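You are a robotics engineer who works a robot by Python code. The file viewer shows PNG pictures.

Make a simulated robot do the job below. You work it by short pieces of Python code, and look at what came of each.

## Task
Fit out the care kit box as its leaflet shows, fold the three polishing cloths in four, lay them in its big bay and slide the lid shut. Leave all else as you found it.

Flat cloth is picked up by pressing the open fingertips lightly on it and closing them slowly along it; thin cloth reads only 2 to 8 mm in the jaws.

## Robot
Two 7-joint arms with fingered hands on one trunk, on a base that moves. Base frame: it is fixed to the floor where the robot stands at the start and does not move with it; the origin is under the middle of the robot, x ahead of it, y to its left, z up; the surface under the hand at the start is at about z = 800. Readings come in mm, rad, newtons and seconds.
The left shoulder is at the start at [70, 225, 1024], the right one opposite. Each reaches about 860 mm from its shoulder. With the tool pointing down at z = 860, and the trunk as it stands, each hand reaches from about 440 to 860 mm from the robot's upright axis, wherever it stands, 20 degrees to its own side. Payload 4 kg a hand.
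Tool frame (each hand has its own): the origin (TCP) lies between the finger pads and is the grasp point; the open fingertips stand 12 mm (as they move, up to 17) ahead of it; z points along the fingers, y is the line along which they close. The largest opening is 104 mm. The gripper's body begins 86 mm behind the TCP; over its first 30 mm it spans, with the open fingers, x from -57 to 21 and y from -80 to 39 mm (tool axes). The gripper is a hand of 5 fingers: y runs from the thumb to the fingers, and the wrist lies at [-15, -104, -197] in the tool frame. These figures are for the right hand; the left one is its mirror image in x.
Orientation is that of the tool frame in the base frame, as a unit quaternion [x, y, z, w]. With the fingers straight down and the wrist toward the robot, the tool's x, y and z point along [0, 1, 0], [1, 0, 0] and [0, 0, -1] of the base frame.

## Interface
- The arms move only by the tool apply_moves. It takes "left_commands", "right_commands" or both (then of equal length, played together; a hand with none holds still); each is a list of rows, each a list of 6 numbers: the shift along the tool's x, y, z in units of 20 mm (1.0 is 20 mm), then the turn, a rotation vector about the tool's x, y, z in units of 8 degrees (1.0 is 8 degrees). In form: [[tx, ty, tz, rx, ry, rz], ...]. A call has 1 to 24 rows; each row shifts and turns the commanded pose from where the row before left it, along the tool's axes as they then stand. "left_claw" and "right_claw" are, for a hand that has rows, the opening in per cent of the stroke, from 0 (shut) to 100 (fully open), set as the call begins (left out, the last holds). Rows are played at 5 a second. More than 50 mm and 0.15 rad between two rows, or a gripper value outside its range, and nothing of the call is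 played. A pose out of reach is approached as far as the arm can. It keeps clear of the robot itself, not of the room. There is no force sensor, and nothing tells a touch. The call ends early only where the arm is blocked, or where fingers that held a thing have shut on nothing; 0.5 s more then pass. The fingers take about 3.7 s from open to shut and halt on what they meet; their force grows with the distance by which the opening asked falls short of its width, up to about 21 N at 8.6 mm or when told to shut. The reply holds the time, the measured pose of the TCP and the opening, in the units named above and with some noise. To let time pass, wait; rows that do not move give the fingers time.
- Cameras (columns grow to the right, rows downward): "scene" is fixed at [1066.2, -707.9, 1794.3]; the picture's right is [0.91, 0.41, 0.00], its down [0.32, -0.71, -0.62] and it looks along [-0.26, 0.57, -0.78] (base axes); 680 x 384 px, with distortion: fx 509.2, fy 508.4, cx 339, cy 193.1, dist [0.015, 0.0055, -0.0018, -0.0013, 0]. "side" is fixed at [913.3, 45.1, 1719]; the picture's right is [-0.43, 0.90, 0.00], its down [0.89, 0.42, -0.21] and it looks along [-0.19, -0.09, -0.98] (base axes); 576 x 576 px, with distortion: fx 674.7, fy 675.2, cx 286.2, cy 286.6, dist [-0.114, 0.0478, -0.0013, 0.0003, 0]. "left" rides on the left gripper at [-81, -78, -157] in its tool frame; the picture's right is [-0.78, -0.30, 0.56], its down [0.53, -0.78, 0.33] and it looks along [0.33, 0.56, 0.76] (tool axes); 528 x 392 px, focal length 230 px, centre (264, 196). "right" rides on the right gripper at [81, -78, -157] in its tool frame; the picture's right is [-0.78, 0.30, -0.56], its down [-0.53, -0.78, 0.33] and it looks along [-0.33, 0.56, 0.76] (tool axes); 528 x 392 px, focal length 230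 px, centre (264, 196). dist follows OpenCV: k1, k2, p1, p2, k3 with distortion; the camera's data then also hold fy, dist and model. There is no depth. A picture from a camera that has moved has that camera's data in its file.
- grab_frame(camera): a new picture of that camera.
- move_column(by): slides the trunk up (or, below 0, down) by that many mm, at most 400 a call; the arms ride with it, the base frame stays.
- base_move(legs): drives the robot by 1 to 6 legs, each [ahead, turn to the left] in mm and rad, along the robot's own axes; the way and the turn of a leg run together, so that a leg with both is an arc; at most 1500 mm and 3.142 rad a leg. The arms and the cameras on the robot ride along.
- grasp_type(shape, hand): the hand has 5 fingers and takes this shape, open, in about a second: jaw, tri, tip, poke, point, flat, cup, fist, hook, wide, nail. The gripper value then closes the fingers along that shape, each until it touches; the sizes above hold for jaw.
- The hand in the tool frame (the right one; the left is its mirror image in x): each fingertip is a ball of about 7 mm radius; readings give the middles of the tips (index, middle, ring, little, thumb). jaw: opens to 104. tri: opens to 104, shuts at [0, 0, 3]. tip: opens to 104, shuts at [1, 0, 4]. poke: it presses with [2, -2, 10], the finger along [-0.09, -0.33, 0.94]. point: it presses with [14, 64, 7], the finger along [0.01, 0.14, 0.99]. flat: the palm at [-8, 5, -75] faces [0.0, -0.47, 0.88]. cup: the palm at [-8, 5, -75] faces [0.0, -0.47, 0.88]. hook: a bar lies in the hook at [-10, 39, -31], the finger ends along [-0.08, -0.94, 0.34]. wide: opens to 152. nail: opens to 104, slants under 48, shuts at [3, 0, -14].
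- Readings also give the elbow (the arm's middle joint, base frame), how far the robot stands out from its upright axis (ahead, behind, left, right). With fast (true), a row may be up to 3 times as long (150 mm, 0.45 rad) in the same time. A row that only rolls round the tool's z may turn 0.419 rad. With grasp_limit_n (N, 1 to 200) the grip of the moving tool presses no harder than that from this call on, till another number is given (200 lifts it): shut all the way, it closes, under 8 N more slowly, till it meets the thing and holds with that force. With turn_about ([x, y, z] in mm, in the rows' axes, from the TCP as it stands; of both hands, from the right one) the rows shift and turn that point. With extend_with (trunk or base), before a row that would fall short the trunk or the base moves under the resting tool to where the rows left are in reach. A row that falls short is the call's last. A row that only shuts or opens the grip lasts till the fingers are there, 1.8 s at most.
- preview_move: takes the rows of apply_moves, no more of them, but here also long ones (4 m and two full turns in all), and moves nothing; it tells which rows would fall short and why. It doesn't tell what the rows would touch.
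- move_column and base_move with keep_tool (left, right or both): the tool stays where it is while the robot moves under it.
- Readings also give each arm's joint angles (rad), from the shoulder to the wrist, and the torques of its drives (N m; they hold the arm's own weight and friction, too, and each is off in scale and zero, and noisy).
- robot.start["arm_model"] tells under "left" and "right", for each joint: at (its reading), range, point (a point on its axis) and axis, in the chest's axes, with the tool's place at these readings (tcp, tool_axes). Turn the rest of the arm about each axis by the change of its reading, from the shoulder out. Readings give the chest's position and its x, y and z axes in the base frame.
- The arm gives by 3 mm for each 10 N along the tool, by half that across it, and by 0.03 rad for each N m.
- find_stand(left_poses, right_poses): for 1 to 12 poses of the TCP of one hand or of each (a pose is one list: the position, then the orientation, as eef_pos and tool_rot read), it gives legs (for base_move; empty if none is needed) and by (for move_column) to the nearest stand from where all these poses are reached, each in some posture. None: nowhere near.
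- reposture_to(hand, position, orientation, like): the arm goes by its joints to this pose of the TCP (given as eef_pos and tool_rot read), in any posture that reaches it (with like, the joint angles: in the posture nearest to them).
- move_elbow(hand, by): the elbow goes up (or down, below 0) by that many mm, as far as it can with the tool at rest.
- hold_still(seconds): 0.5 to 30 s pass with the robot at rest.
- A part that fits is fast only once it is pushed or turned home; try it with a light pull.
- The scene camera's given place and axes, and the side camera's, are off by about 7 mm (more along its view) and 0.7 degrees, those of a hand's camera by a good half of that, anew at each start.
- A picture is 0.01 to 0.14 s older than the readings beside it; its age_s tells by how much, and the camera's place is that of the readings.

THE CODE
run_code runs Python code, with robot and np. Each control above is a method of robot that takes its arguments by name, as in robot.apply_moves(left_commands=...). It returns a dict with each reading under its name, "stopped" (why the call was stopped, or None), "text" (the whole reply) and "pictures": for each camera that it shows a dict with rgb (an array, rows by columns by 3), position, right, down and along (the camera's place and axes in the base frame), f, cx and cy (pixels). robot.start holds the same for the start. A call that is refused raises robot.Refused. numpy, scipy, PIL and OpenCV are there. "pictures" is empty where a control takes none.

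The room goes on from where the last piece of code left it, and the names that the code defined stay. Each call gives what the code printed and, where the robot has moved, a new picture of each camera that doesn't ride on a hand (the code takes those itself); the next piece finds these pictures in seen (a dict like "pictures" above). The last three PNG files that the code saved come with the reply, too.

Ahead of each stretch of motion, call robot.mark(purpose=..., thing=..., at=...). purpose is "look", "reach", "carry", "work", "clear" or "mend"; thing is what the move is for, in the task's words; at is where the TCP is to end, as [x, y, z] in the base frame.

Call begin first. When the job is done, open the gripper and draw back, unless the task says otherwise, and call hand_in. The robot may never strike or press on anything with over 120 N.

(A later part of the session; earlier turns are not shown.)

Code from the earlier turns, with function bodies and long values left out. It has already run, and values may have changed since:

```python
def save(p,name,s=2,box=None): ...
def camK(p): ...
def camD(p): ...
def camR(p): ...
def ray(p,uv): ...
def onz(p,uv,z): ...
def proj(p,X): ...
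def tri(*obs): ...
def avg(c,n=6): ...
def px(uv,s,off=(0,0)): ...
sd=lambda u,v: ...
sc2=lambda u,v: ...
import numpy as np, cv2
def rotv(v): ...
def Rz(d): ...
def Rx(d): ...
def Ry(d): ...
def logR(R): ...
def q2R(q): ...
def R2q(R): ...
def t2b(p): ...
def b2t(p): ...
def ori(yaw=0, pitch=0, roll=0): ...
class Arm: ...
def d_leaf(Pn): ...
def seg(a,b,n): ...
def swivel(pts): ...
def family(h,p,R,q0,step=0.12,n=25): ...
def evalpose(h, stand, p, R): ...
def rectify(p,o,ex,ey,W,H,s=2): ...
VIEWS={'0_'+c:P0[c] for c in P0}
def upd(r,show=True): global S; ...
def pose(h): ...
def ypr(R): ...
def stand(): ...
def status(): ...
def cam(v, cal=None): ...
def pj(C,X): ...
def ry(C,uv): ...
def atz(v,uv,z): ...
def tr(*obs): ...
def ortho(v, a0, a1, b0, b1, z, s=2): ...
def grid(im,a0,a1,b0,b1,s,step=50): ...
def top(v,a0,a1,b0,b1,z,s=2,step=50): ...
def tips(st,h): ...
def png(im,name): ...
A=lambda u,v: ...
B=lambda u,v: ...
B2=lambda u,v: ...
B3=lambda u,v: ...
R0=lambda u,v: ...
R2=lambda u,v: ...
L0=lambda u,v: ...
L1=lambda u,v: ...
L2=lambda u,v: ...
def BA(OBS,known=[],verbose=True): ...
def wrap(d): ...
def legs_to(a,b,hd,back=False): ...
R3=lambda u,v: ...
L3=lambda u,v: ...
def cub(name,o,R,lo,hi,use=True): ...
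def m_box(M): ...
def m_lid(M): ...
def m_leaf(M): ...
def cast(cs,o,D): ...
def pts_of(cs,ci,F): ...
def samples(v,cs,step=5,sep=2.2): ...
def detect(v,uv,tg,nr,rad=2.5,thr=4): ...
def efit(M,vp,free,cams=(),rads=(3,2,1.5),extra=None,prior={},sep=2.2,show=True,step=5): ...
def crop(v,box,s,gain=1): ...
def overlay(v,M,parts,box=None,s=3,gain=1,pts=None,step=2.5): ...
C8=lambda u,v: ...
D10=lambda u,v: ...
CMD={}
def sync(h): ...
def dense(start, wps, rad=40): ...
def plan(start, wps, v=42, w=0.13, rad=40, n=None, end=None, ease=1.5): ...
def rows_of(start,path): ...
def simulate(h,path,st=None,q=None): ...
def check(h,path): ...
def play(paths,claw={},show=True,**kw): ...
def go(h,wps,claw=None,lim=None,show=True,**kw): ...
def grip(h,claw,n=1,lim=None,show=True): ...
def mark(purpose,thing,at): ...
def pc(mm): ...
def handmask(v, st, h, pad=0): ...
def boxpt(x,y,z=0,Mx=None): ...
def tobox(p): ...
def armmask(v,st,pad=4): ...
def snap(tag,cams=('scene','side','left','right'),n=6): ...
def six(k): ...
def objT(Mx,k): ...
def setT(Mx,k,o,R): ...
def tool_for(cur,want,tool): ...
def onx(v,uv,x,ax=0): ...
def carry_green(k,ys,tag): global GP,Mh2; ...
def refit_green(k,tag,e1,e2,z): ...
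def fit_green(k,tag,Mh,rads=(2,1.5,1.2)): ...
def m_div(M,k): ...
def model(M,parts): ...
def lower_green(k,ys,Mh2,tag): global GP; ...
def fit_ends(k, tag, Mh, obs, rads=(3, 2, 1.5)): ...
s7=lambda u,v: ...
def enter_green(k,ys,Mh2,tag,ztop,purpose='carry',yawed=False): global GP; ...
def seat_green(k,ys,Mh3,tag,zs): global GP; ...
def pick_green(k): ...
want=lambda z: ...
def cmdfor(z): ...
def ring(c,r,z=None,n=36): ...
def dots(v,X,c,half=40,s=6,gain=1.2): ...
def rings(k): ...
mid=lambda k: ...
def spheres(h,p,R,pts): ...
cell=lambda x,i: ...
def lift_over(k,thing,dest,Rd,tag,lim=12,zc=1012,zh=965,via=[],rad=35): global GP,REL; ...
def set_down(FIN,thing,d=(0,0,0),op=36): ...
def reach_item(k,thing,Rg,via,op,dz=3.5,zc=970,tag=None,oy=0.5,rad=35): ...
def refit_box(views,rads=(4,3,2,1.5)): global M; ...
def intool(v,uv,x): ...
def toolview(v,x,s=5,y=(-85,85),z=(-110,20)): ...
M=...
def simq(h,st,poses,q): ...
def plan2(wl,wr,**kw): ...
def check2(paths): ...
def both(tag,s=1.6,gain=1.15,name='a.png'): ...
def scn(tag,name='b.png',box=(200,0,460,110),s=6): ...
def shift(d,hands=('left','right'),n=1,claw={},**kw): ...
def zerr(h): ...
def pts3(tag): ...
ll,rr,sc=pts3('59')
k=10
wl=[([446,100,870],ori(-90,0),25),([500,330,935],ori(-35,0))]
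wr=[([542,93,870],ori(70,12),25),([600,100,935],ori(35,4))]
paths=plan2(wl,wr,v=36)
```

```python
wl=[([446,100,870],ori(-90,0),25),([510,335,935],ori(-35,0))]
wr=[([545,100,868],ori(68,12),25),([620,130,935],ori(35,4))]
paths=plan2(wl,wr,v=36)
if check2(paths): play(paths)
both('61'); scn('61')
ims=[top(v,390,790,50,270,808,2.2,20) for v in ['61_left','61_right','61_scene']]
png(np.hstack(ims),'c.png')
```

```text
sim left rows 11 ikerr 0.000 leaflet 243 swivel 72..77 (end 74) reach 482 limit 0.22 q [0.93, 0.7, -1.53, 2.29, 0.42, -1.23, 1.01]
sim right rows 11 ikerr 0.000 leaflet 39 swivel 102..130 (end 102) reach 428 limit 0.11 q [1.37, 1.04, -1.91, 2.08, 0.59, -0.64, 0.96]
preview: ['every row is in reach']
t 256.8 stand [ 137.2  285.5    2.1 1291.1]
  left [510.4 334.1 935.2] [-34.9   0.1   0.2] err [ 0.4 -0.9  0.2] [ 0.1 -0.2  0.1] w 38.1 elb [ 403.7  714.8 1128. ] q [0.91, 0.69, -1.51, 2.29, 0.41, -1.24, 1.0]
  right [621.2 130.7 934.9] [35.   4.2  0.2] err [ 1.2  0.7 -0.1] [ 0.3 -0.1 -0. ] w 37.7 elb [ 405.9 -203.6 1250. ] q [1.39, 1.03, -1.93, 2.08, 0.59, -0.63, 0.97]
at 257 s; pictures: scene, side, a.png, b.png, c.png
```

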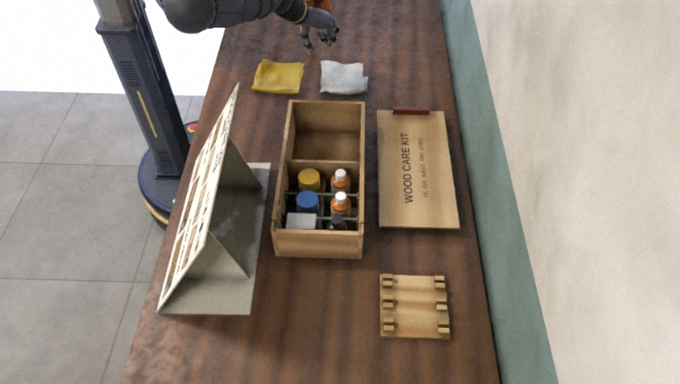

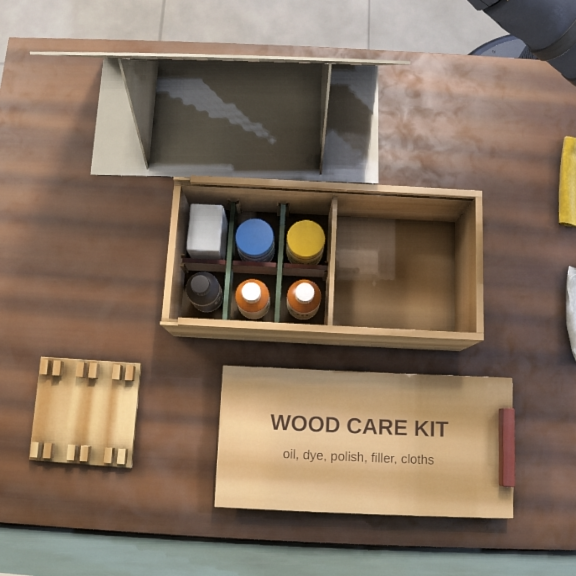

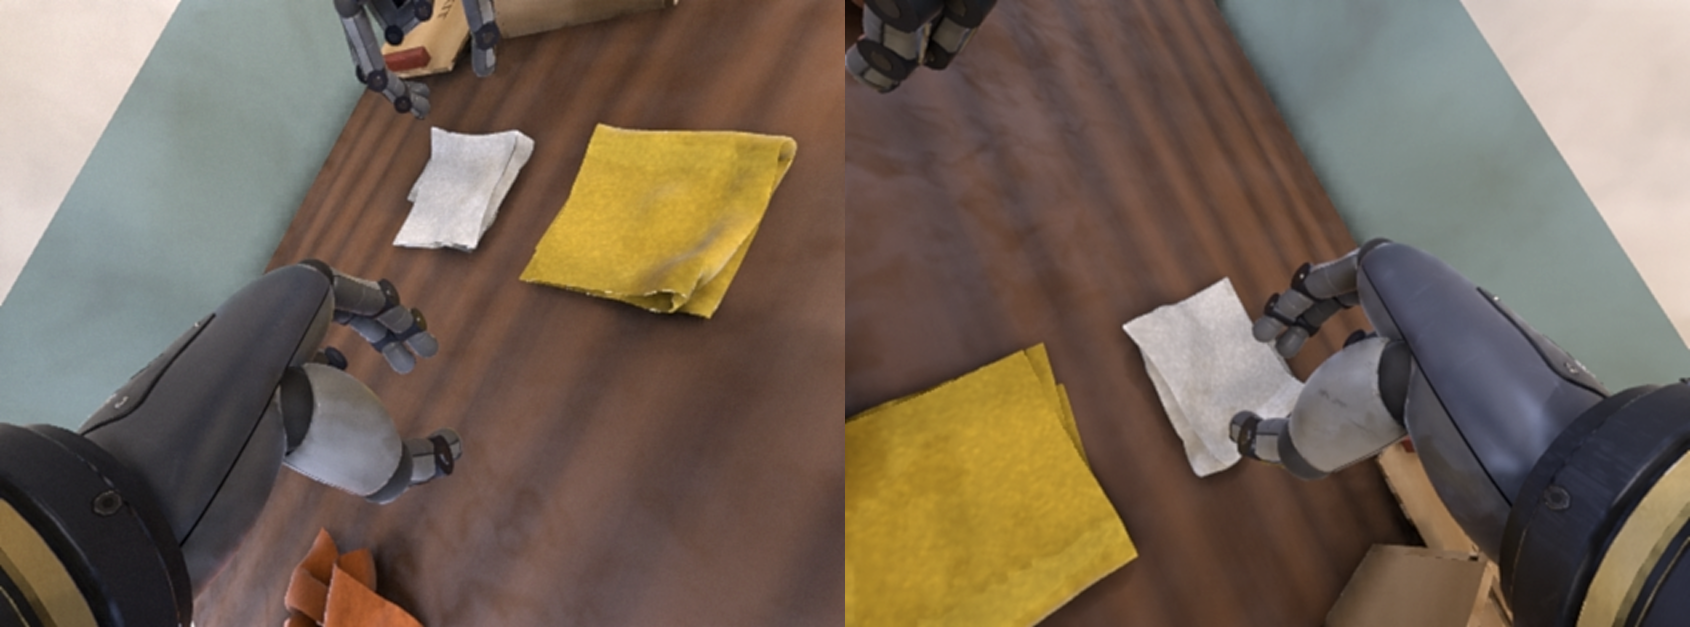

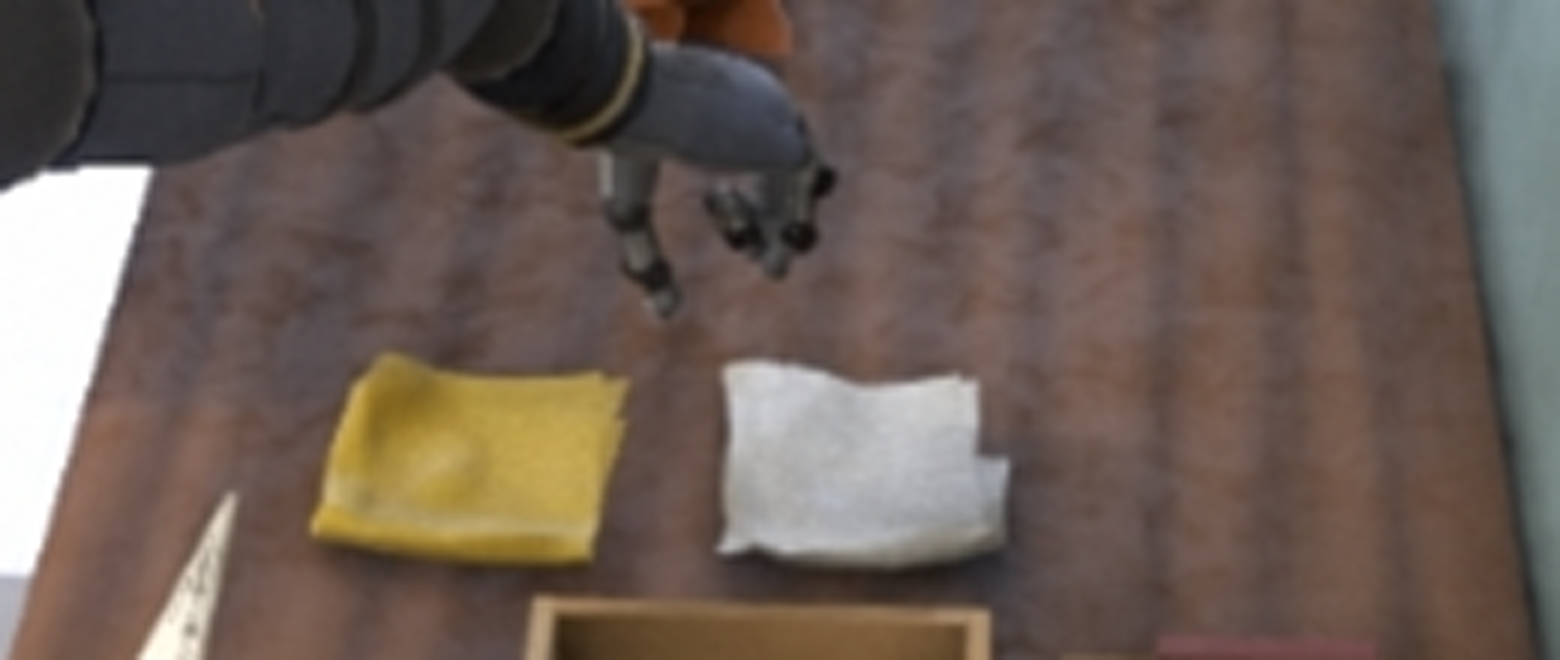

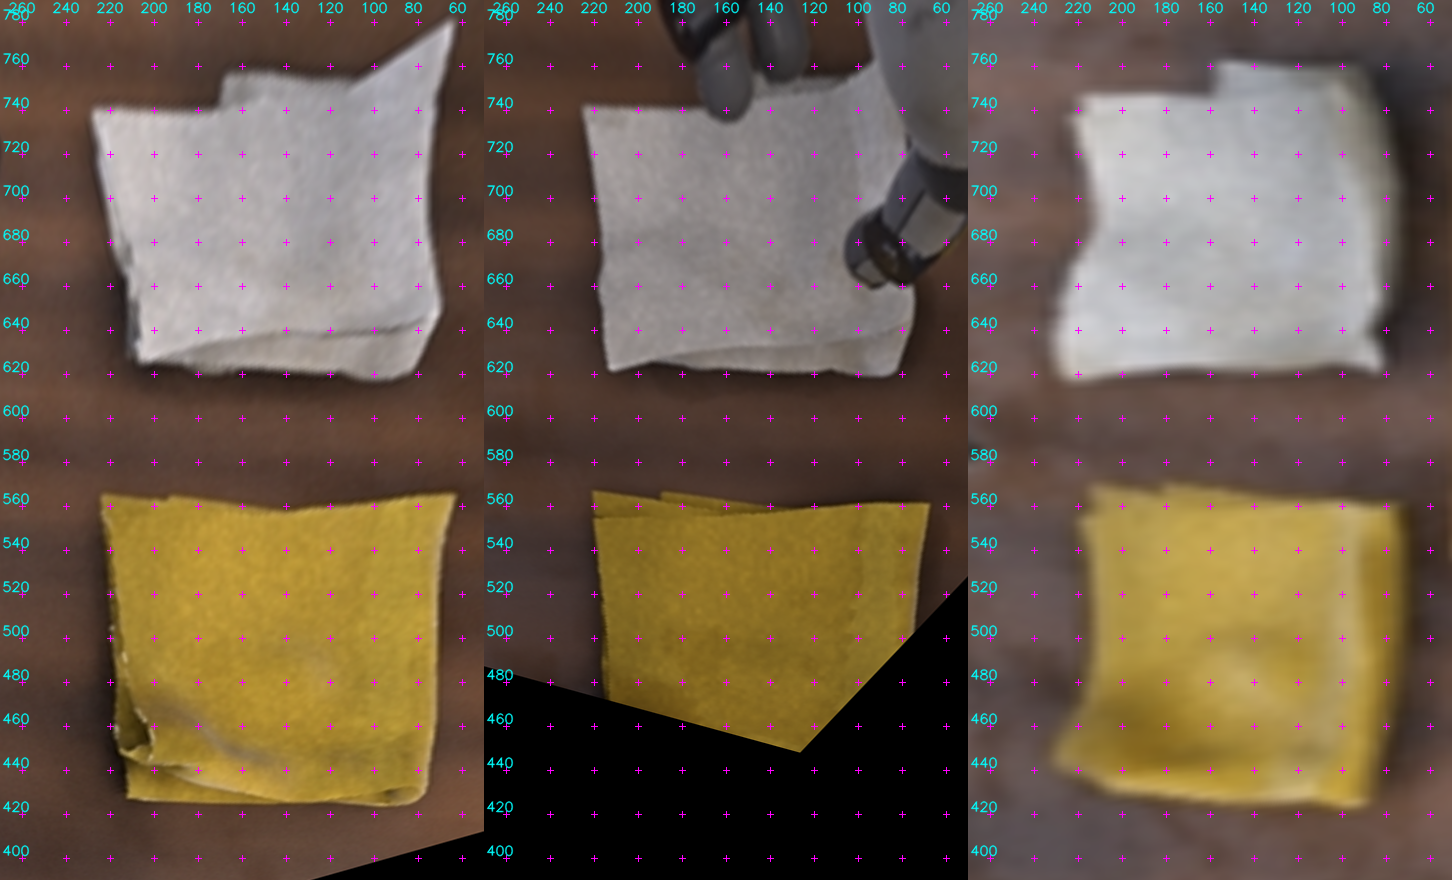

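```python
def vis(v,P):
    uv=pj(cam(v),np.array(P,float)); im=VIEWS[v]['rgb']; C=cam(v)
    zc=(np.array(P,float)-C['o'])@C['R'][2]
    return ((uv[:,0]>0)&(uv[:,0]<im.shape[1])&(uv[:,1]>0)&(uv[:,1]<im.shape[0])&(zc>0)).mean()
G=[(a,b,815) for a in range(430,641,30) for b in range(495,646,30)]
L=[(v,round(vis(v,G),2),cam(v)['o'].round().tolist()) for v in VIEWS if v.endswith(('left','right')) and vis(v,G)>0.5]
for l in L: print(l)
```

```text
('3_left', np.float64(1.0), [479.0, -21.0, 1424.0])
('4_left', np.float64(1.0), [479.0, -21.0, 1424.0])
('5_left', np.float64(1.0), [479.0, -21.0, 1424.0])
('6_left', np.float64(1.0), [479.0, -21.0, 1424.0])
('7_left', np.float64(1.0), [479.0, -20.0, 1424.0])
('9_left', np.float64(1.0), [479.0, -21.0, 1424.0])
('10_left', np.float64(1.0), [479.0, -21.0, 1424.0])
('11_left', np.float64(1.0), [475.0, -22.0, 1425.0])
('12_left', np.float64(1.0), [479.0, -21.0, 1425.0])
('12_right', np.float64(0.62), [543.0, -415.0, 1107.0])
('13_left', np.float64(1.0), [479.0, -21.0, 1424.0])
('17_left', np.float64(1.0), [479.0, -21.0, 1424.0])
('17_right', np.float64(1.0), [558.0, -498.0, 1112.0])
('18_left', np.float64(1.0), [479.0, -21.0, 1424.0])
('21_right', np.float64(0.71), [524.0, -615.0, 1036.0])
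('23_right', np.float64(1.0), [350.0, -775.0, 1036.0])
('33_left', np.float64(1.0), [479.0, -21.0, 1424.0])
('34_left', np.float64(1.0), [479.0, -21.0, 1424.0])
('36_left', np.float64(0.81), [592.0, 464.0, 1425.0])
('46_right', np.float64(0.81), [648.0, 227.0, 1106.0])
('47_right', np.float64(0.98), [646.0, 160.0, 1045.0])
('50_left', np.float64(0.98), [370.0, 330.0, 971.0])
('51a_left', np.float64(0.98), [369.0, 329.0, 972.0])
('51_left', np.float64(1.0), [375.0, 330.0, 1014.0])
('52a_left', np.float64(0.98), [362.0, 316.0, 970.0])
('52_left', np.float64(0.98), [361.0, 315.0, 971.0])
('53_left', np.float64(0.88), [406.0, 319.0, 1038.0])
('54_left', np.float64(0.56), [506.0, 320.0, 1118.0])
('55_left', np.float64(0.6), [375.0, 328.0, 1005.0])
('56a_left', np.float64(1.0), [303.0, 325.0, 948.0])
('56_left', np.float64(0.65), [338.0, 392.0, 1033.0])
('57_right', np.float64(0.98), [446.0, 217.0, 970.0])
('58a_right', np.float64(0.98), [445.0, 218.0, 971.0])
('58_right', np.float64(1.0), [445.0, 217.0, 1015.0])
('59_right', np.float64(1.0), [448.0, 216.0, 1069.0])
('60_right', np.float64(1.0), [438.0, 103.0, 1017.0])
('61a_right', np.float64(0.85), [430.0, 15.0, 961.0])
at 257 s; pictures: none, as the robot has not moved
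```

```python
def cropP(v,P,size=560,gain=1.25):
    uv=pj(cam(v),np.array(P,float)); im=VIEWS[v]['rgb']; H,W=im.shape[:2]
    c=(uv.min(0)+uv.max(0))/2; r=int((uv.max(0)-uv.min(0)).max()/2*1.05)+2
    x0,y0=int(c[0]-r),int(c[1]-r); pad=cv2.copyMakeBorder(im,400,400,400,400,cv2.BORDER_CONSTANT)
    sub=pad[y0+400:y0+400+2*r,x0+400:x0+400+2*r]; s=size/(2*r)
    out=np.clip(cv2.resize(sub,(size,size),interpolation=cv2.INTER_CUBIC).astype(float)*gain,0,255).astype(np.uint8)
    cv2.putText(out,'%s %d,%d x%.2f'%(v,x0,y0,s),(5,18),0,0.55,(255,255,0),1); return out
vs=['36_left','54_left','55_left','56_left','53_left','34_left']
ims=[cropP(v,G) for v in vs]
png(np.vstack([np.hstack(ims[:3]),np.hstack(ims[3:])]),'a.png')
png(crop('60_scene',(265,0,345,20),18),'b.png')
```

```text
at 257 s; pictures: a.png, b.png
```

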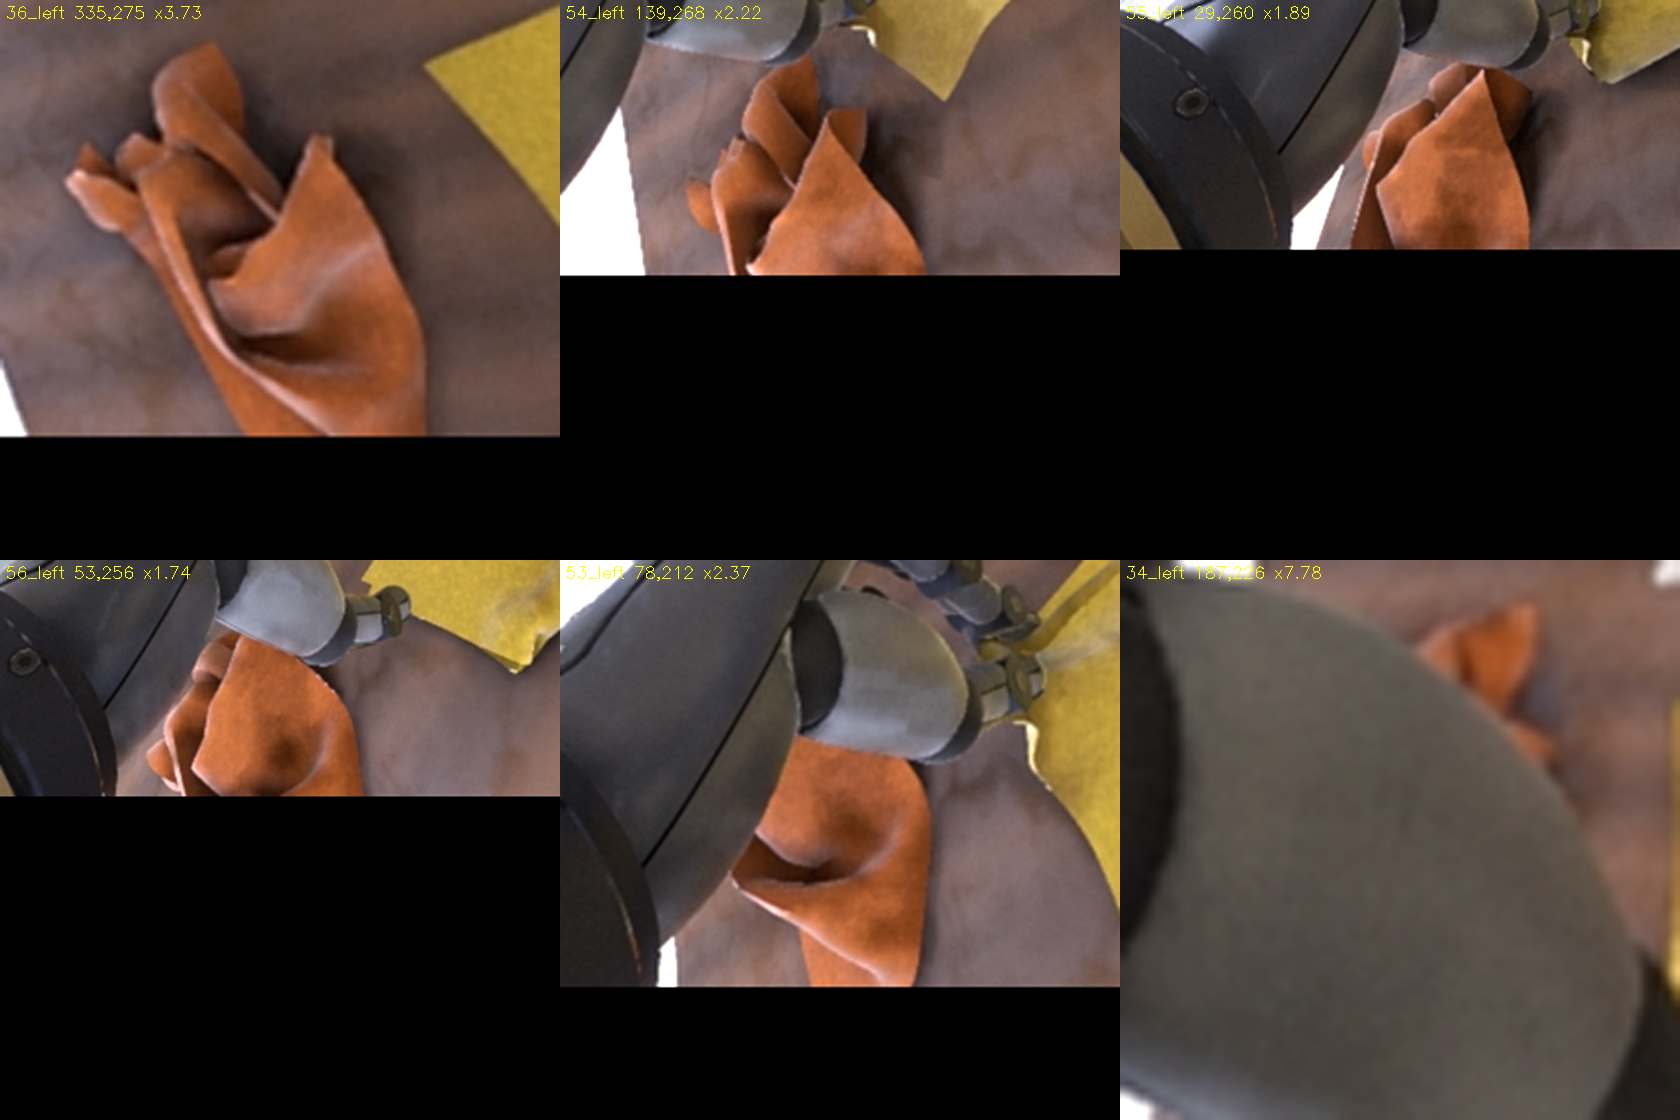

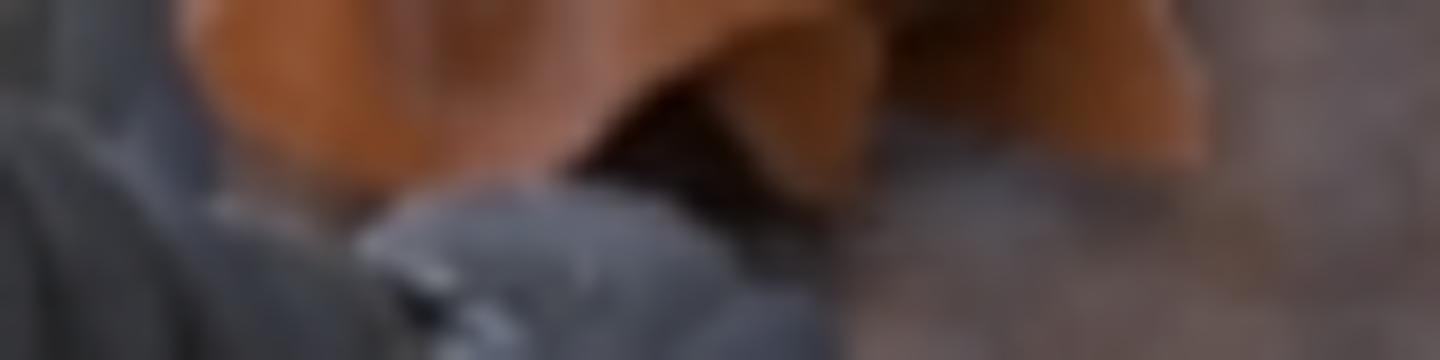

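```python
mark('reach','orange cloth',[600,640,905])
path=plan(CMD['left'],[([575,560,935],ori(-25,0),60),([610,665,905],ori(-20,0))],v=40)
k=len(path)
if check('left',path):
    play({'left':path[:k//2]},{'left':pc(44)},show=False); snap('62a',('left',)); 
    play({'left':path[k//2:]})
snap('62')
png(np.hstack([overlay('62a_left',M,[],s=1.6,gain=1.2),overlay('62_left',M,[],s=1.6,gain=1.2)]),'a.png')
png(cropP('62_left',G,1000),'b.png')
```

```text
sim left rows 11 ikerr 0.000 leaflet 498 swivel 74..104 (end 104) reach 422 limit 0.21 q [1.0, 1.35, -1.53, 1.83, 1.09, -0.49, 0.31]
preview: every row is in reach
t 260.0 stand [ 137.1  285.6    2.1 1290.4]
  left [609.1 664.8 905.2] [-19.8  -0.2   0. ] err [-0.9 -0.2  0.2] [0.1 0.2 0.2] w 42.8 elb [ 265.5  832.9 1242. ] q [1.01, 1.35, -1.53, 1.84, 1.09, -0.49, 0.32]
at 260 s; pictures: scene, side, a.png, b.png
```

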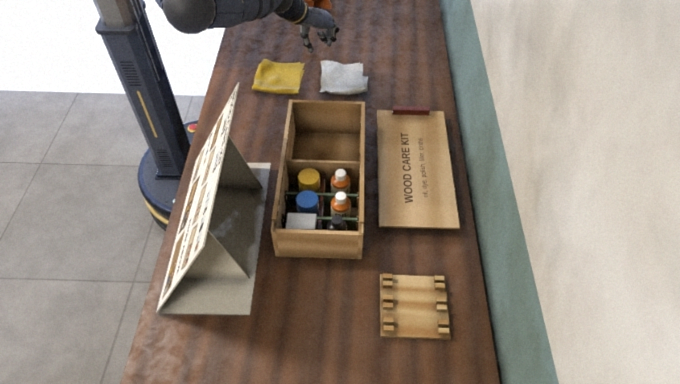

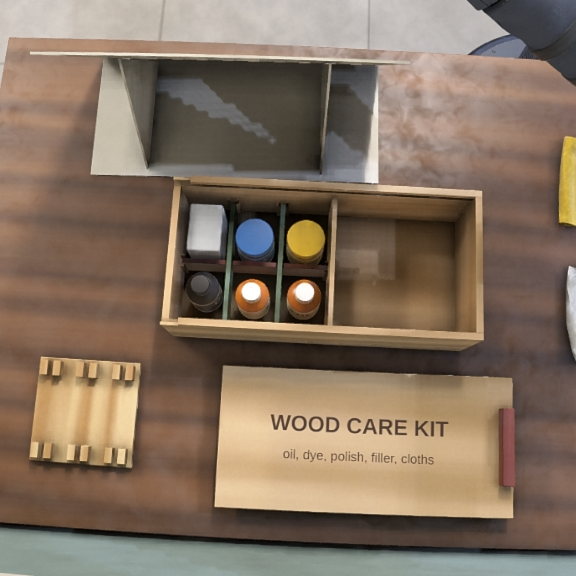

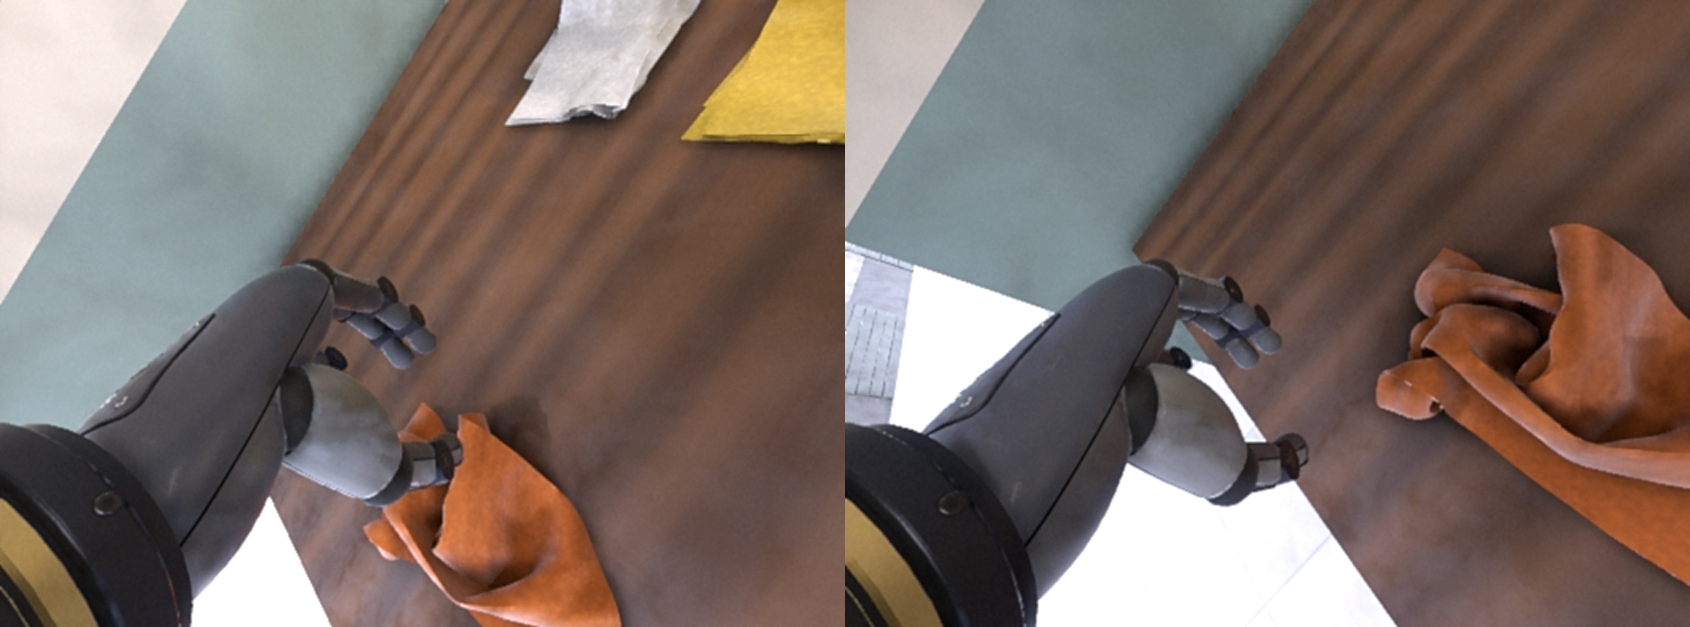

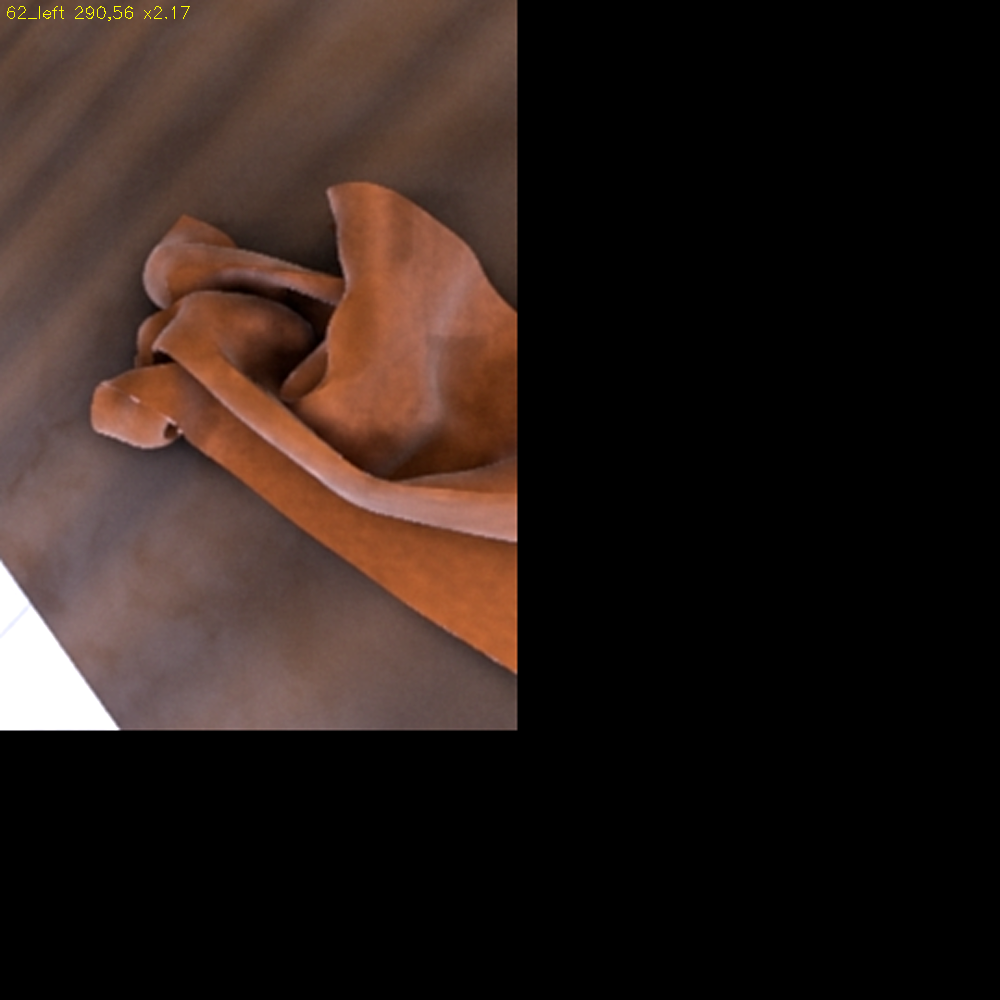

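```python
png(crop('62_left',(320,125,528,345),6,1.3),'a.png')
png(np.hstack([crop('62a_left',(215,240,395,392),5,1.2),crop('54_left',(180,285,360,392),5,1.2).repeat(1,0).__class__ and np.pad(crop('54_left',(180,285,360,392),5,1.2),((0,225),(0,0),(0,0)))]),'b.png')
png(np.hstack([crop('51_left',(150,270,240,385),7,1.2),crop('50_left',(120,275,210,390),7,1.2),crop('47_right',(25,55,115,170),7,1.3)]),'c.png')
```

```text
at 260 s; pictures: a.png, b.png, c.png
```

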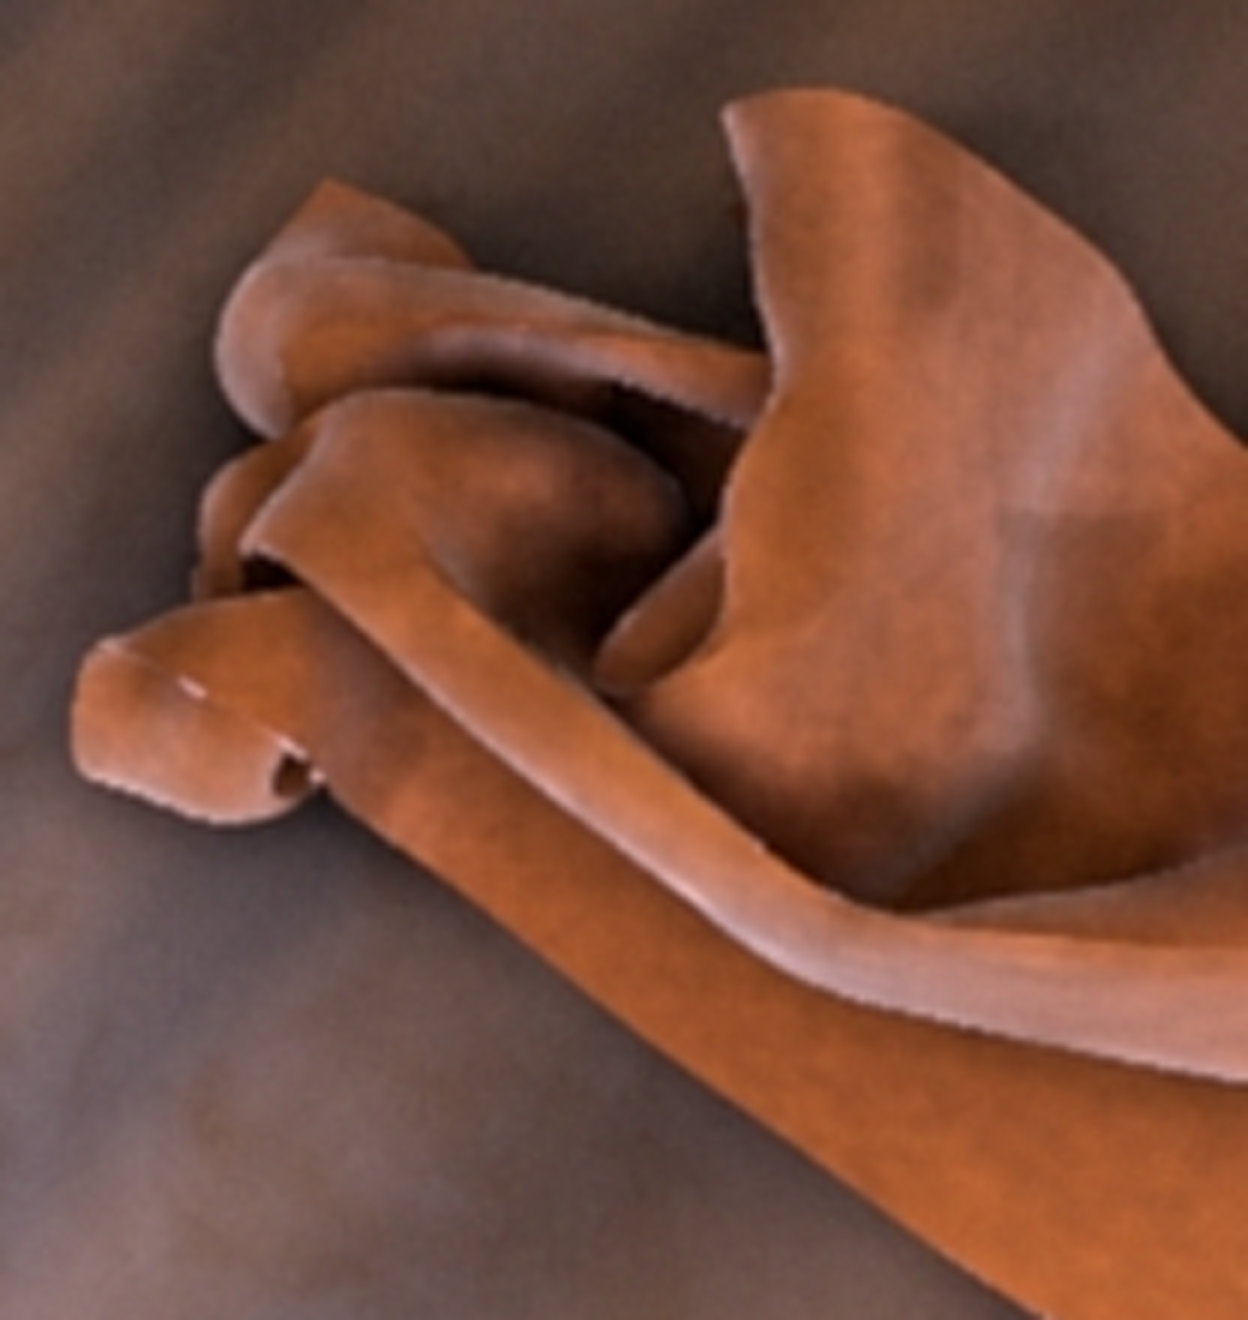

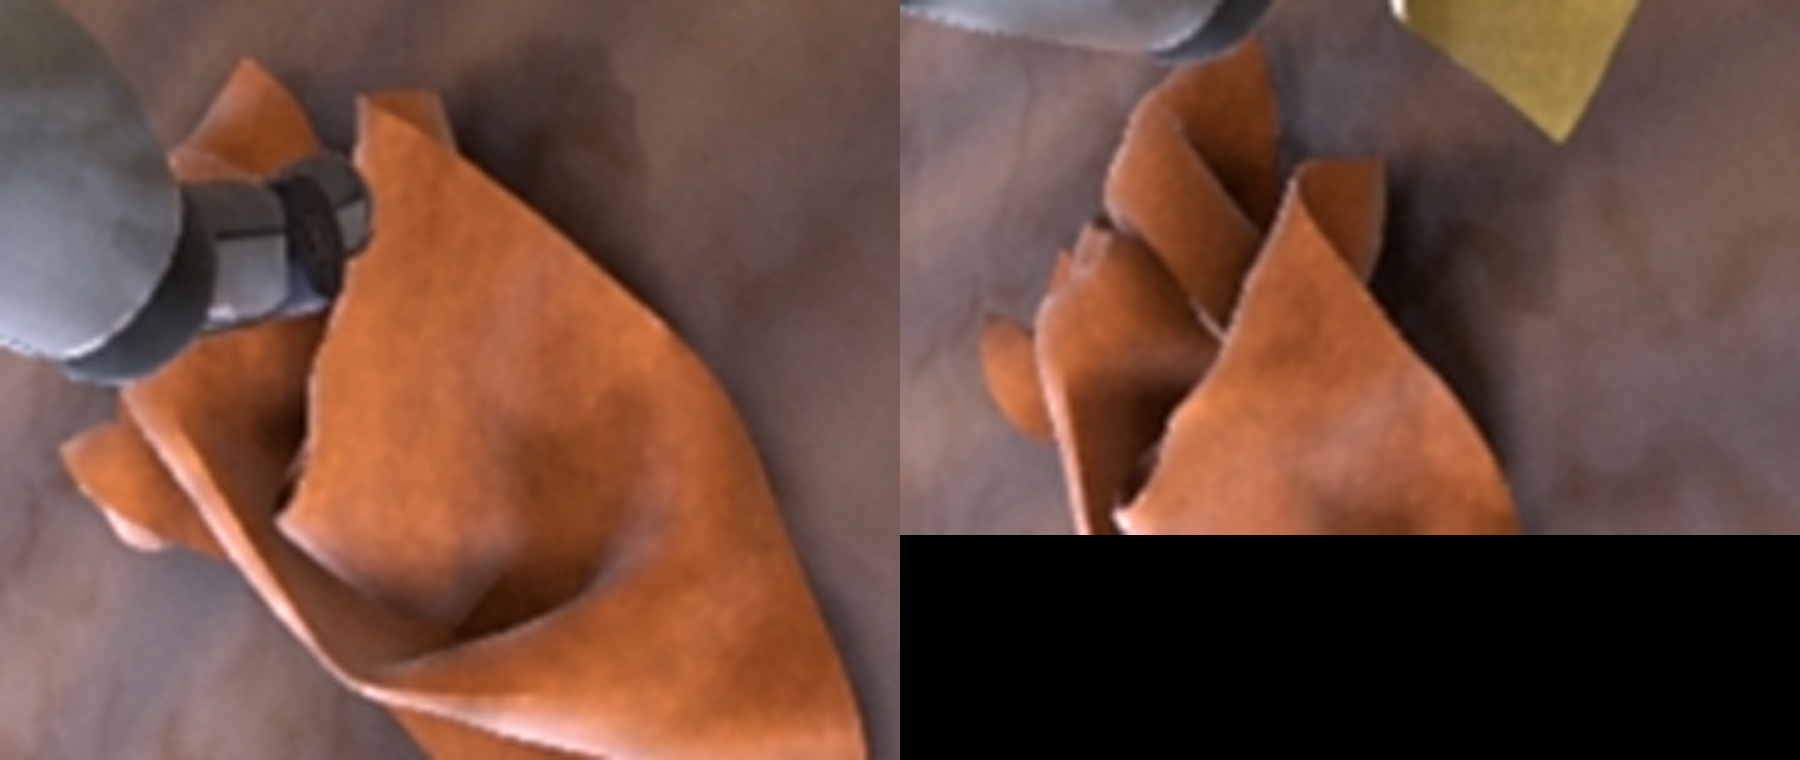

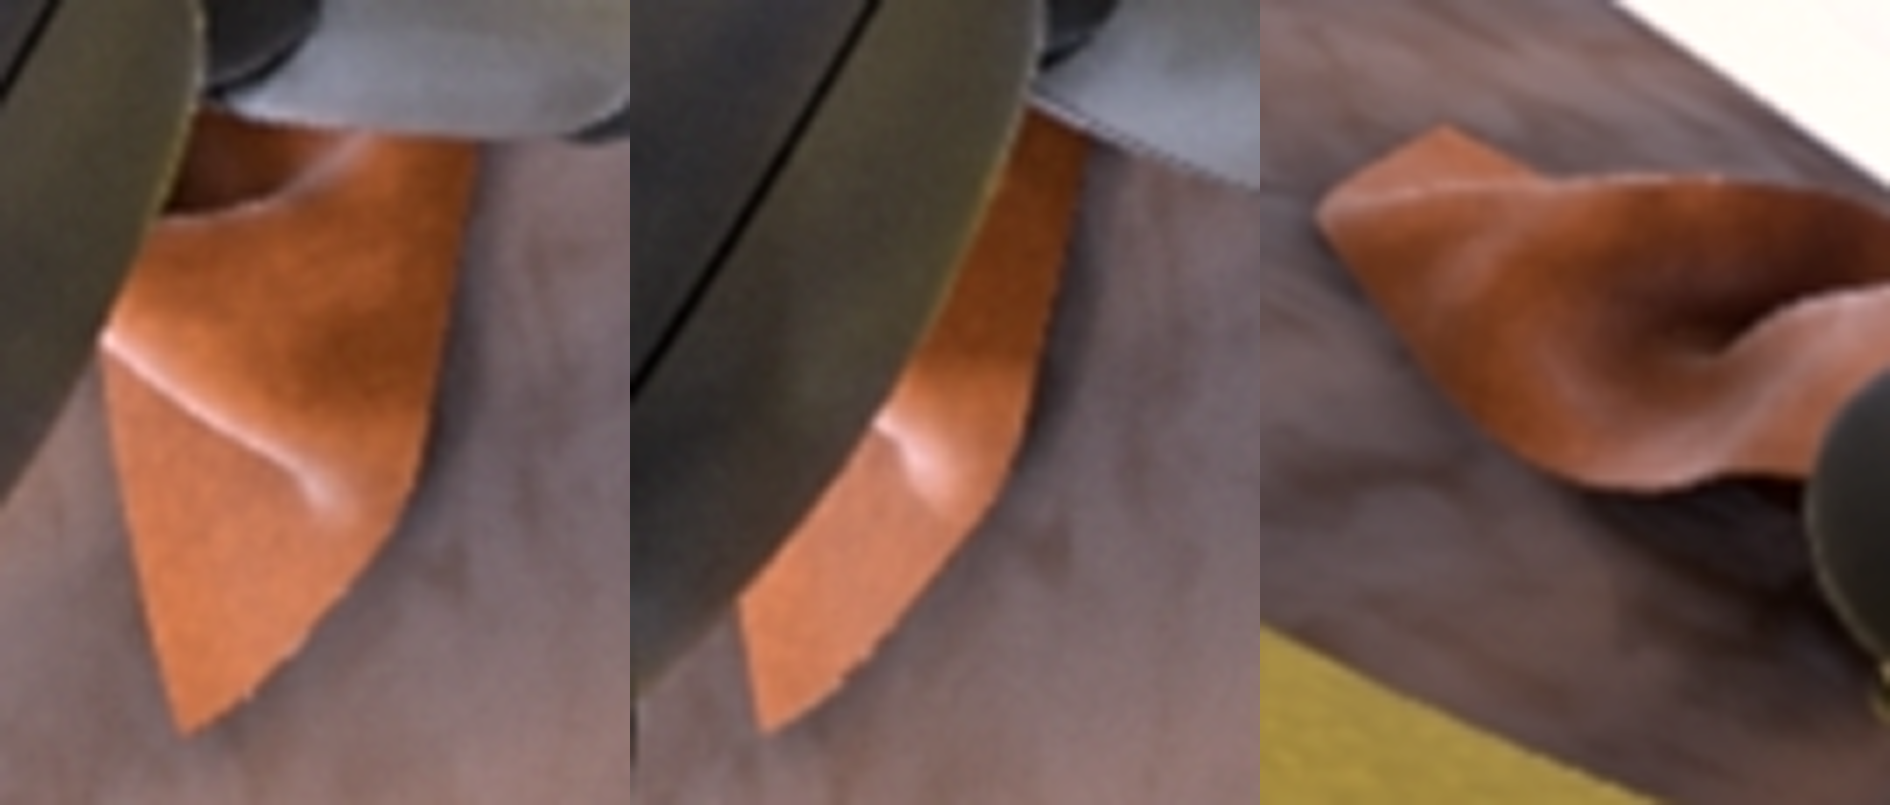

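```python
a62=lambda u,v:('62_left',(320+u/6,125+v/6)); a62a=lambda u,v:('62a_left',(215+u/5,240+v/5)); a54=lambda u,v:('54_left',(180+(u-900)/5,285+v/5))
a51=lambda u,v:('51_left',(150+u/7,270+v/7)); a50=lambda u,v:('50_left',(120+(u-630)/7,275+v/7)); a47=lambda u,v:('47_right',(25+(u-1260)/7,55+v/7))
print('near tip',tr(a51(185,735),a50(765,735),a47(1445,127)))
print('near bend',tr(a51(405,510),a50(1005,475),a47(1318,215)))
print('far corner',tr(a62(330,180),a62a(247,58)))
print('right corner',tr(a54(1385,158),a62a(440,92),('60_scene',px((672,70),6,(200,0)))))
print('right top',tr(a54(1300,170),a62a(365,97),a62(725,108)))
print('left curl',tr(a62(105,645),a62a(62,450)), tr(a62(220,820),a62a(135,548)))
print('mid',tr(a62(243,548),a62a(122,395)))
print('valley',tr(a62(850,990),a62a(360,688)))
ims=[top(v,390,680,470,680,805,3,20) for v in ['62_left','62a_left','36_left']]
png(np.hstack(ims),'a.png')
ims=[top(v,390,680,470,680,803,3,20) for v in ['51_left','47_right','53_left']]
png(np.hstack(ims),'b.png')
```

```text
near tip (array([424.4, 601.4, 802. ]), [0.6, 0.2, 0.8])
near bend (array([435.8, 547.4, 798.6]), [0.5, 0.5, 0.1])
far corner (array([638.8, 523.7, 799.5]), [0.0, 0.0])
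right corner (array([576.3, 493.1, 807.8]), [0.6, 0.9, 1.3])
right top (array([579.6, 501.2, 837.5]), [0.4, 0.5, 0.6])
left curl (array([595.4, 620.1, 839.8]), [0.1, 0.1]) (array([570.3, 629.6, 823.6]), [1.5, 1.5])
mid (array([587.1, 594.8, 844.7]), [0.4, 0.4])
valley (array([504.3, 593. , 841.9]), [2.5, 2.5])
at 260 s; pictures: a.png, b.png
```

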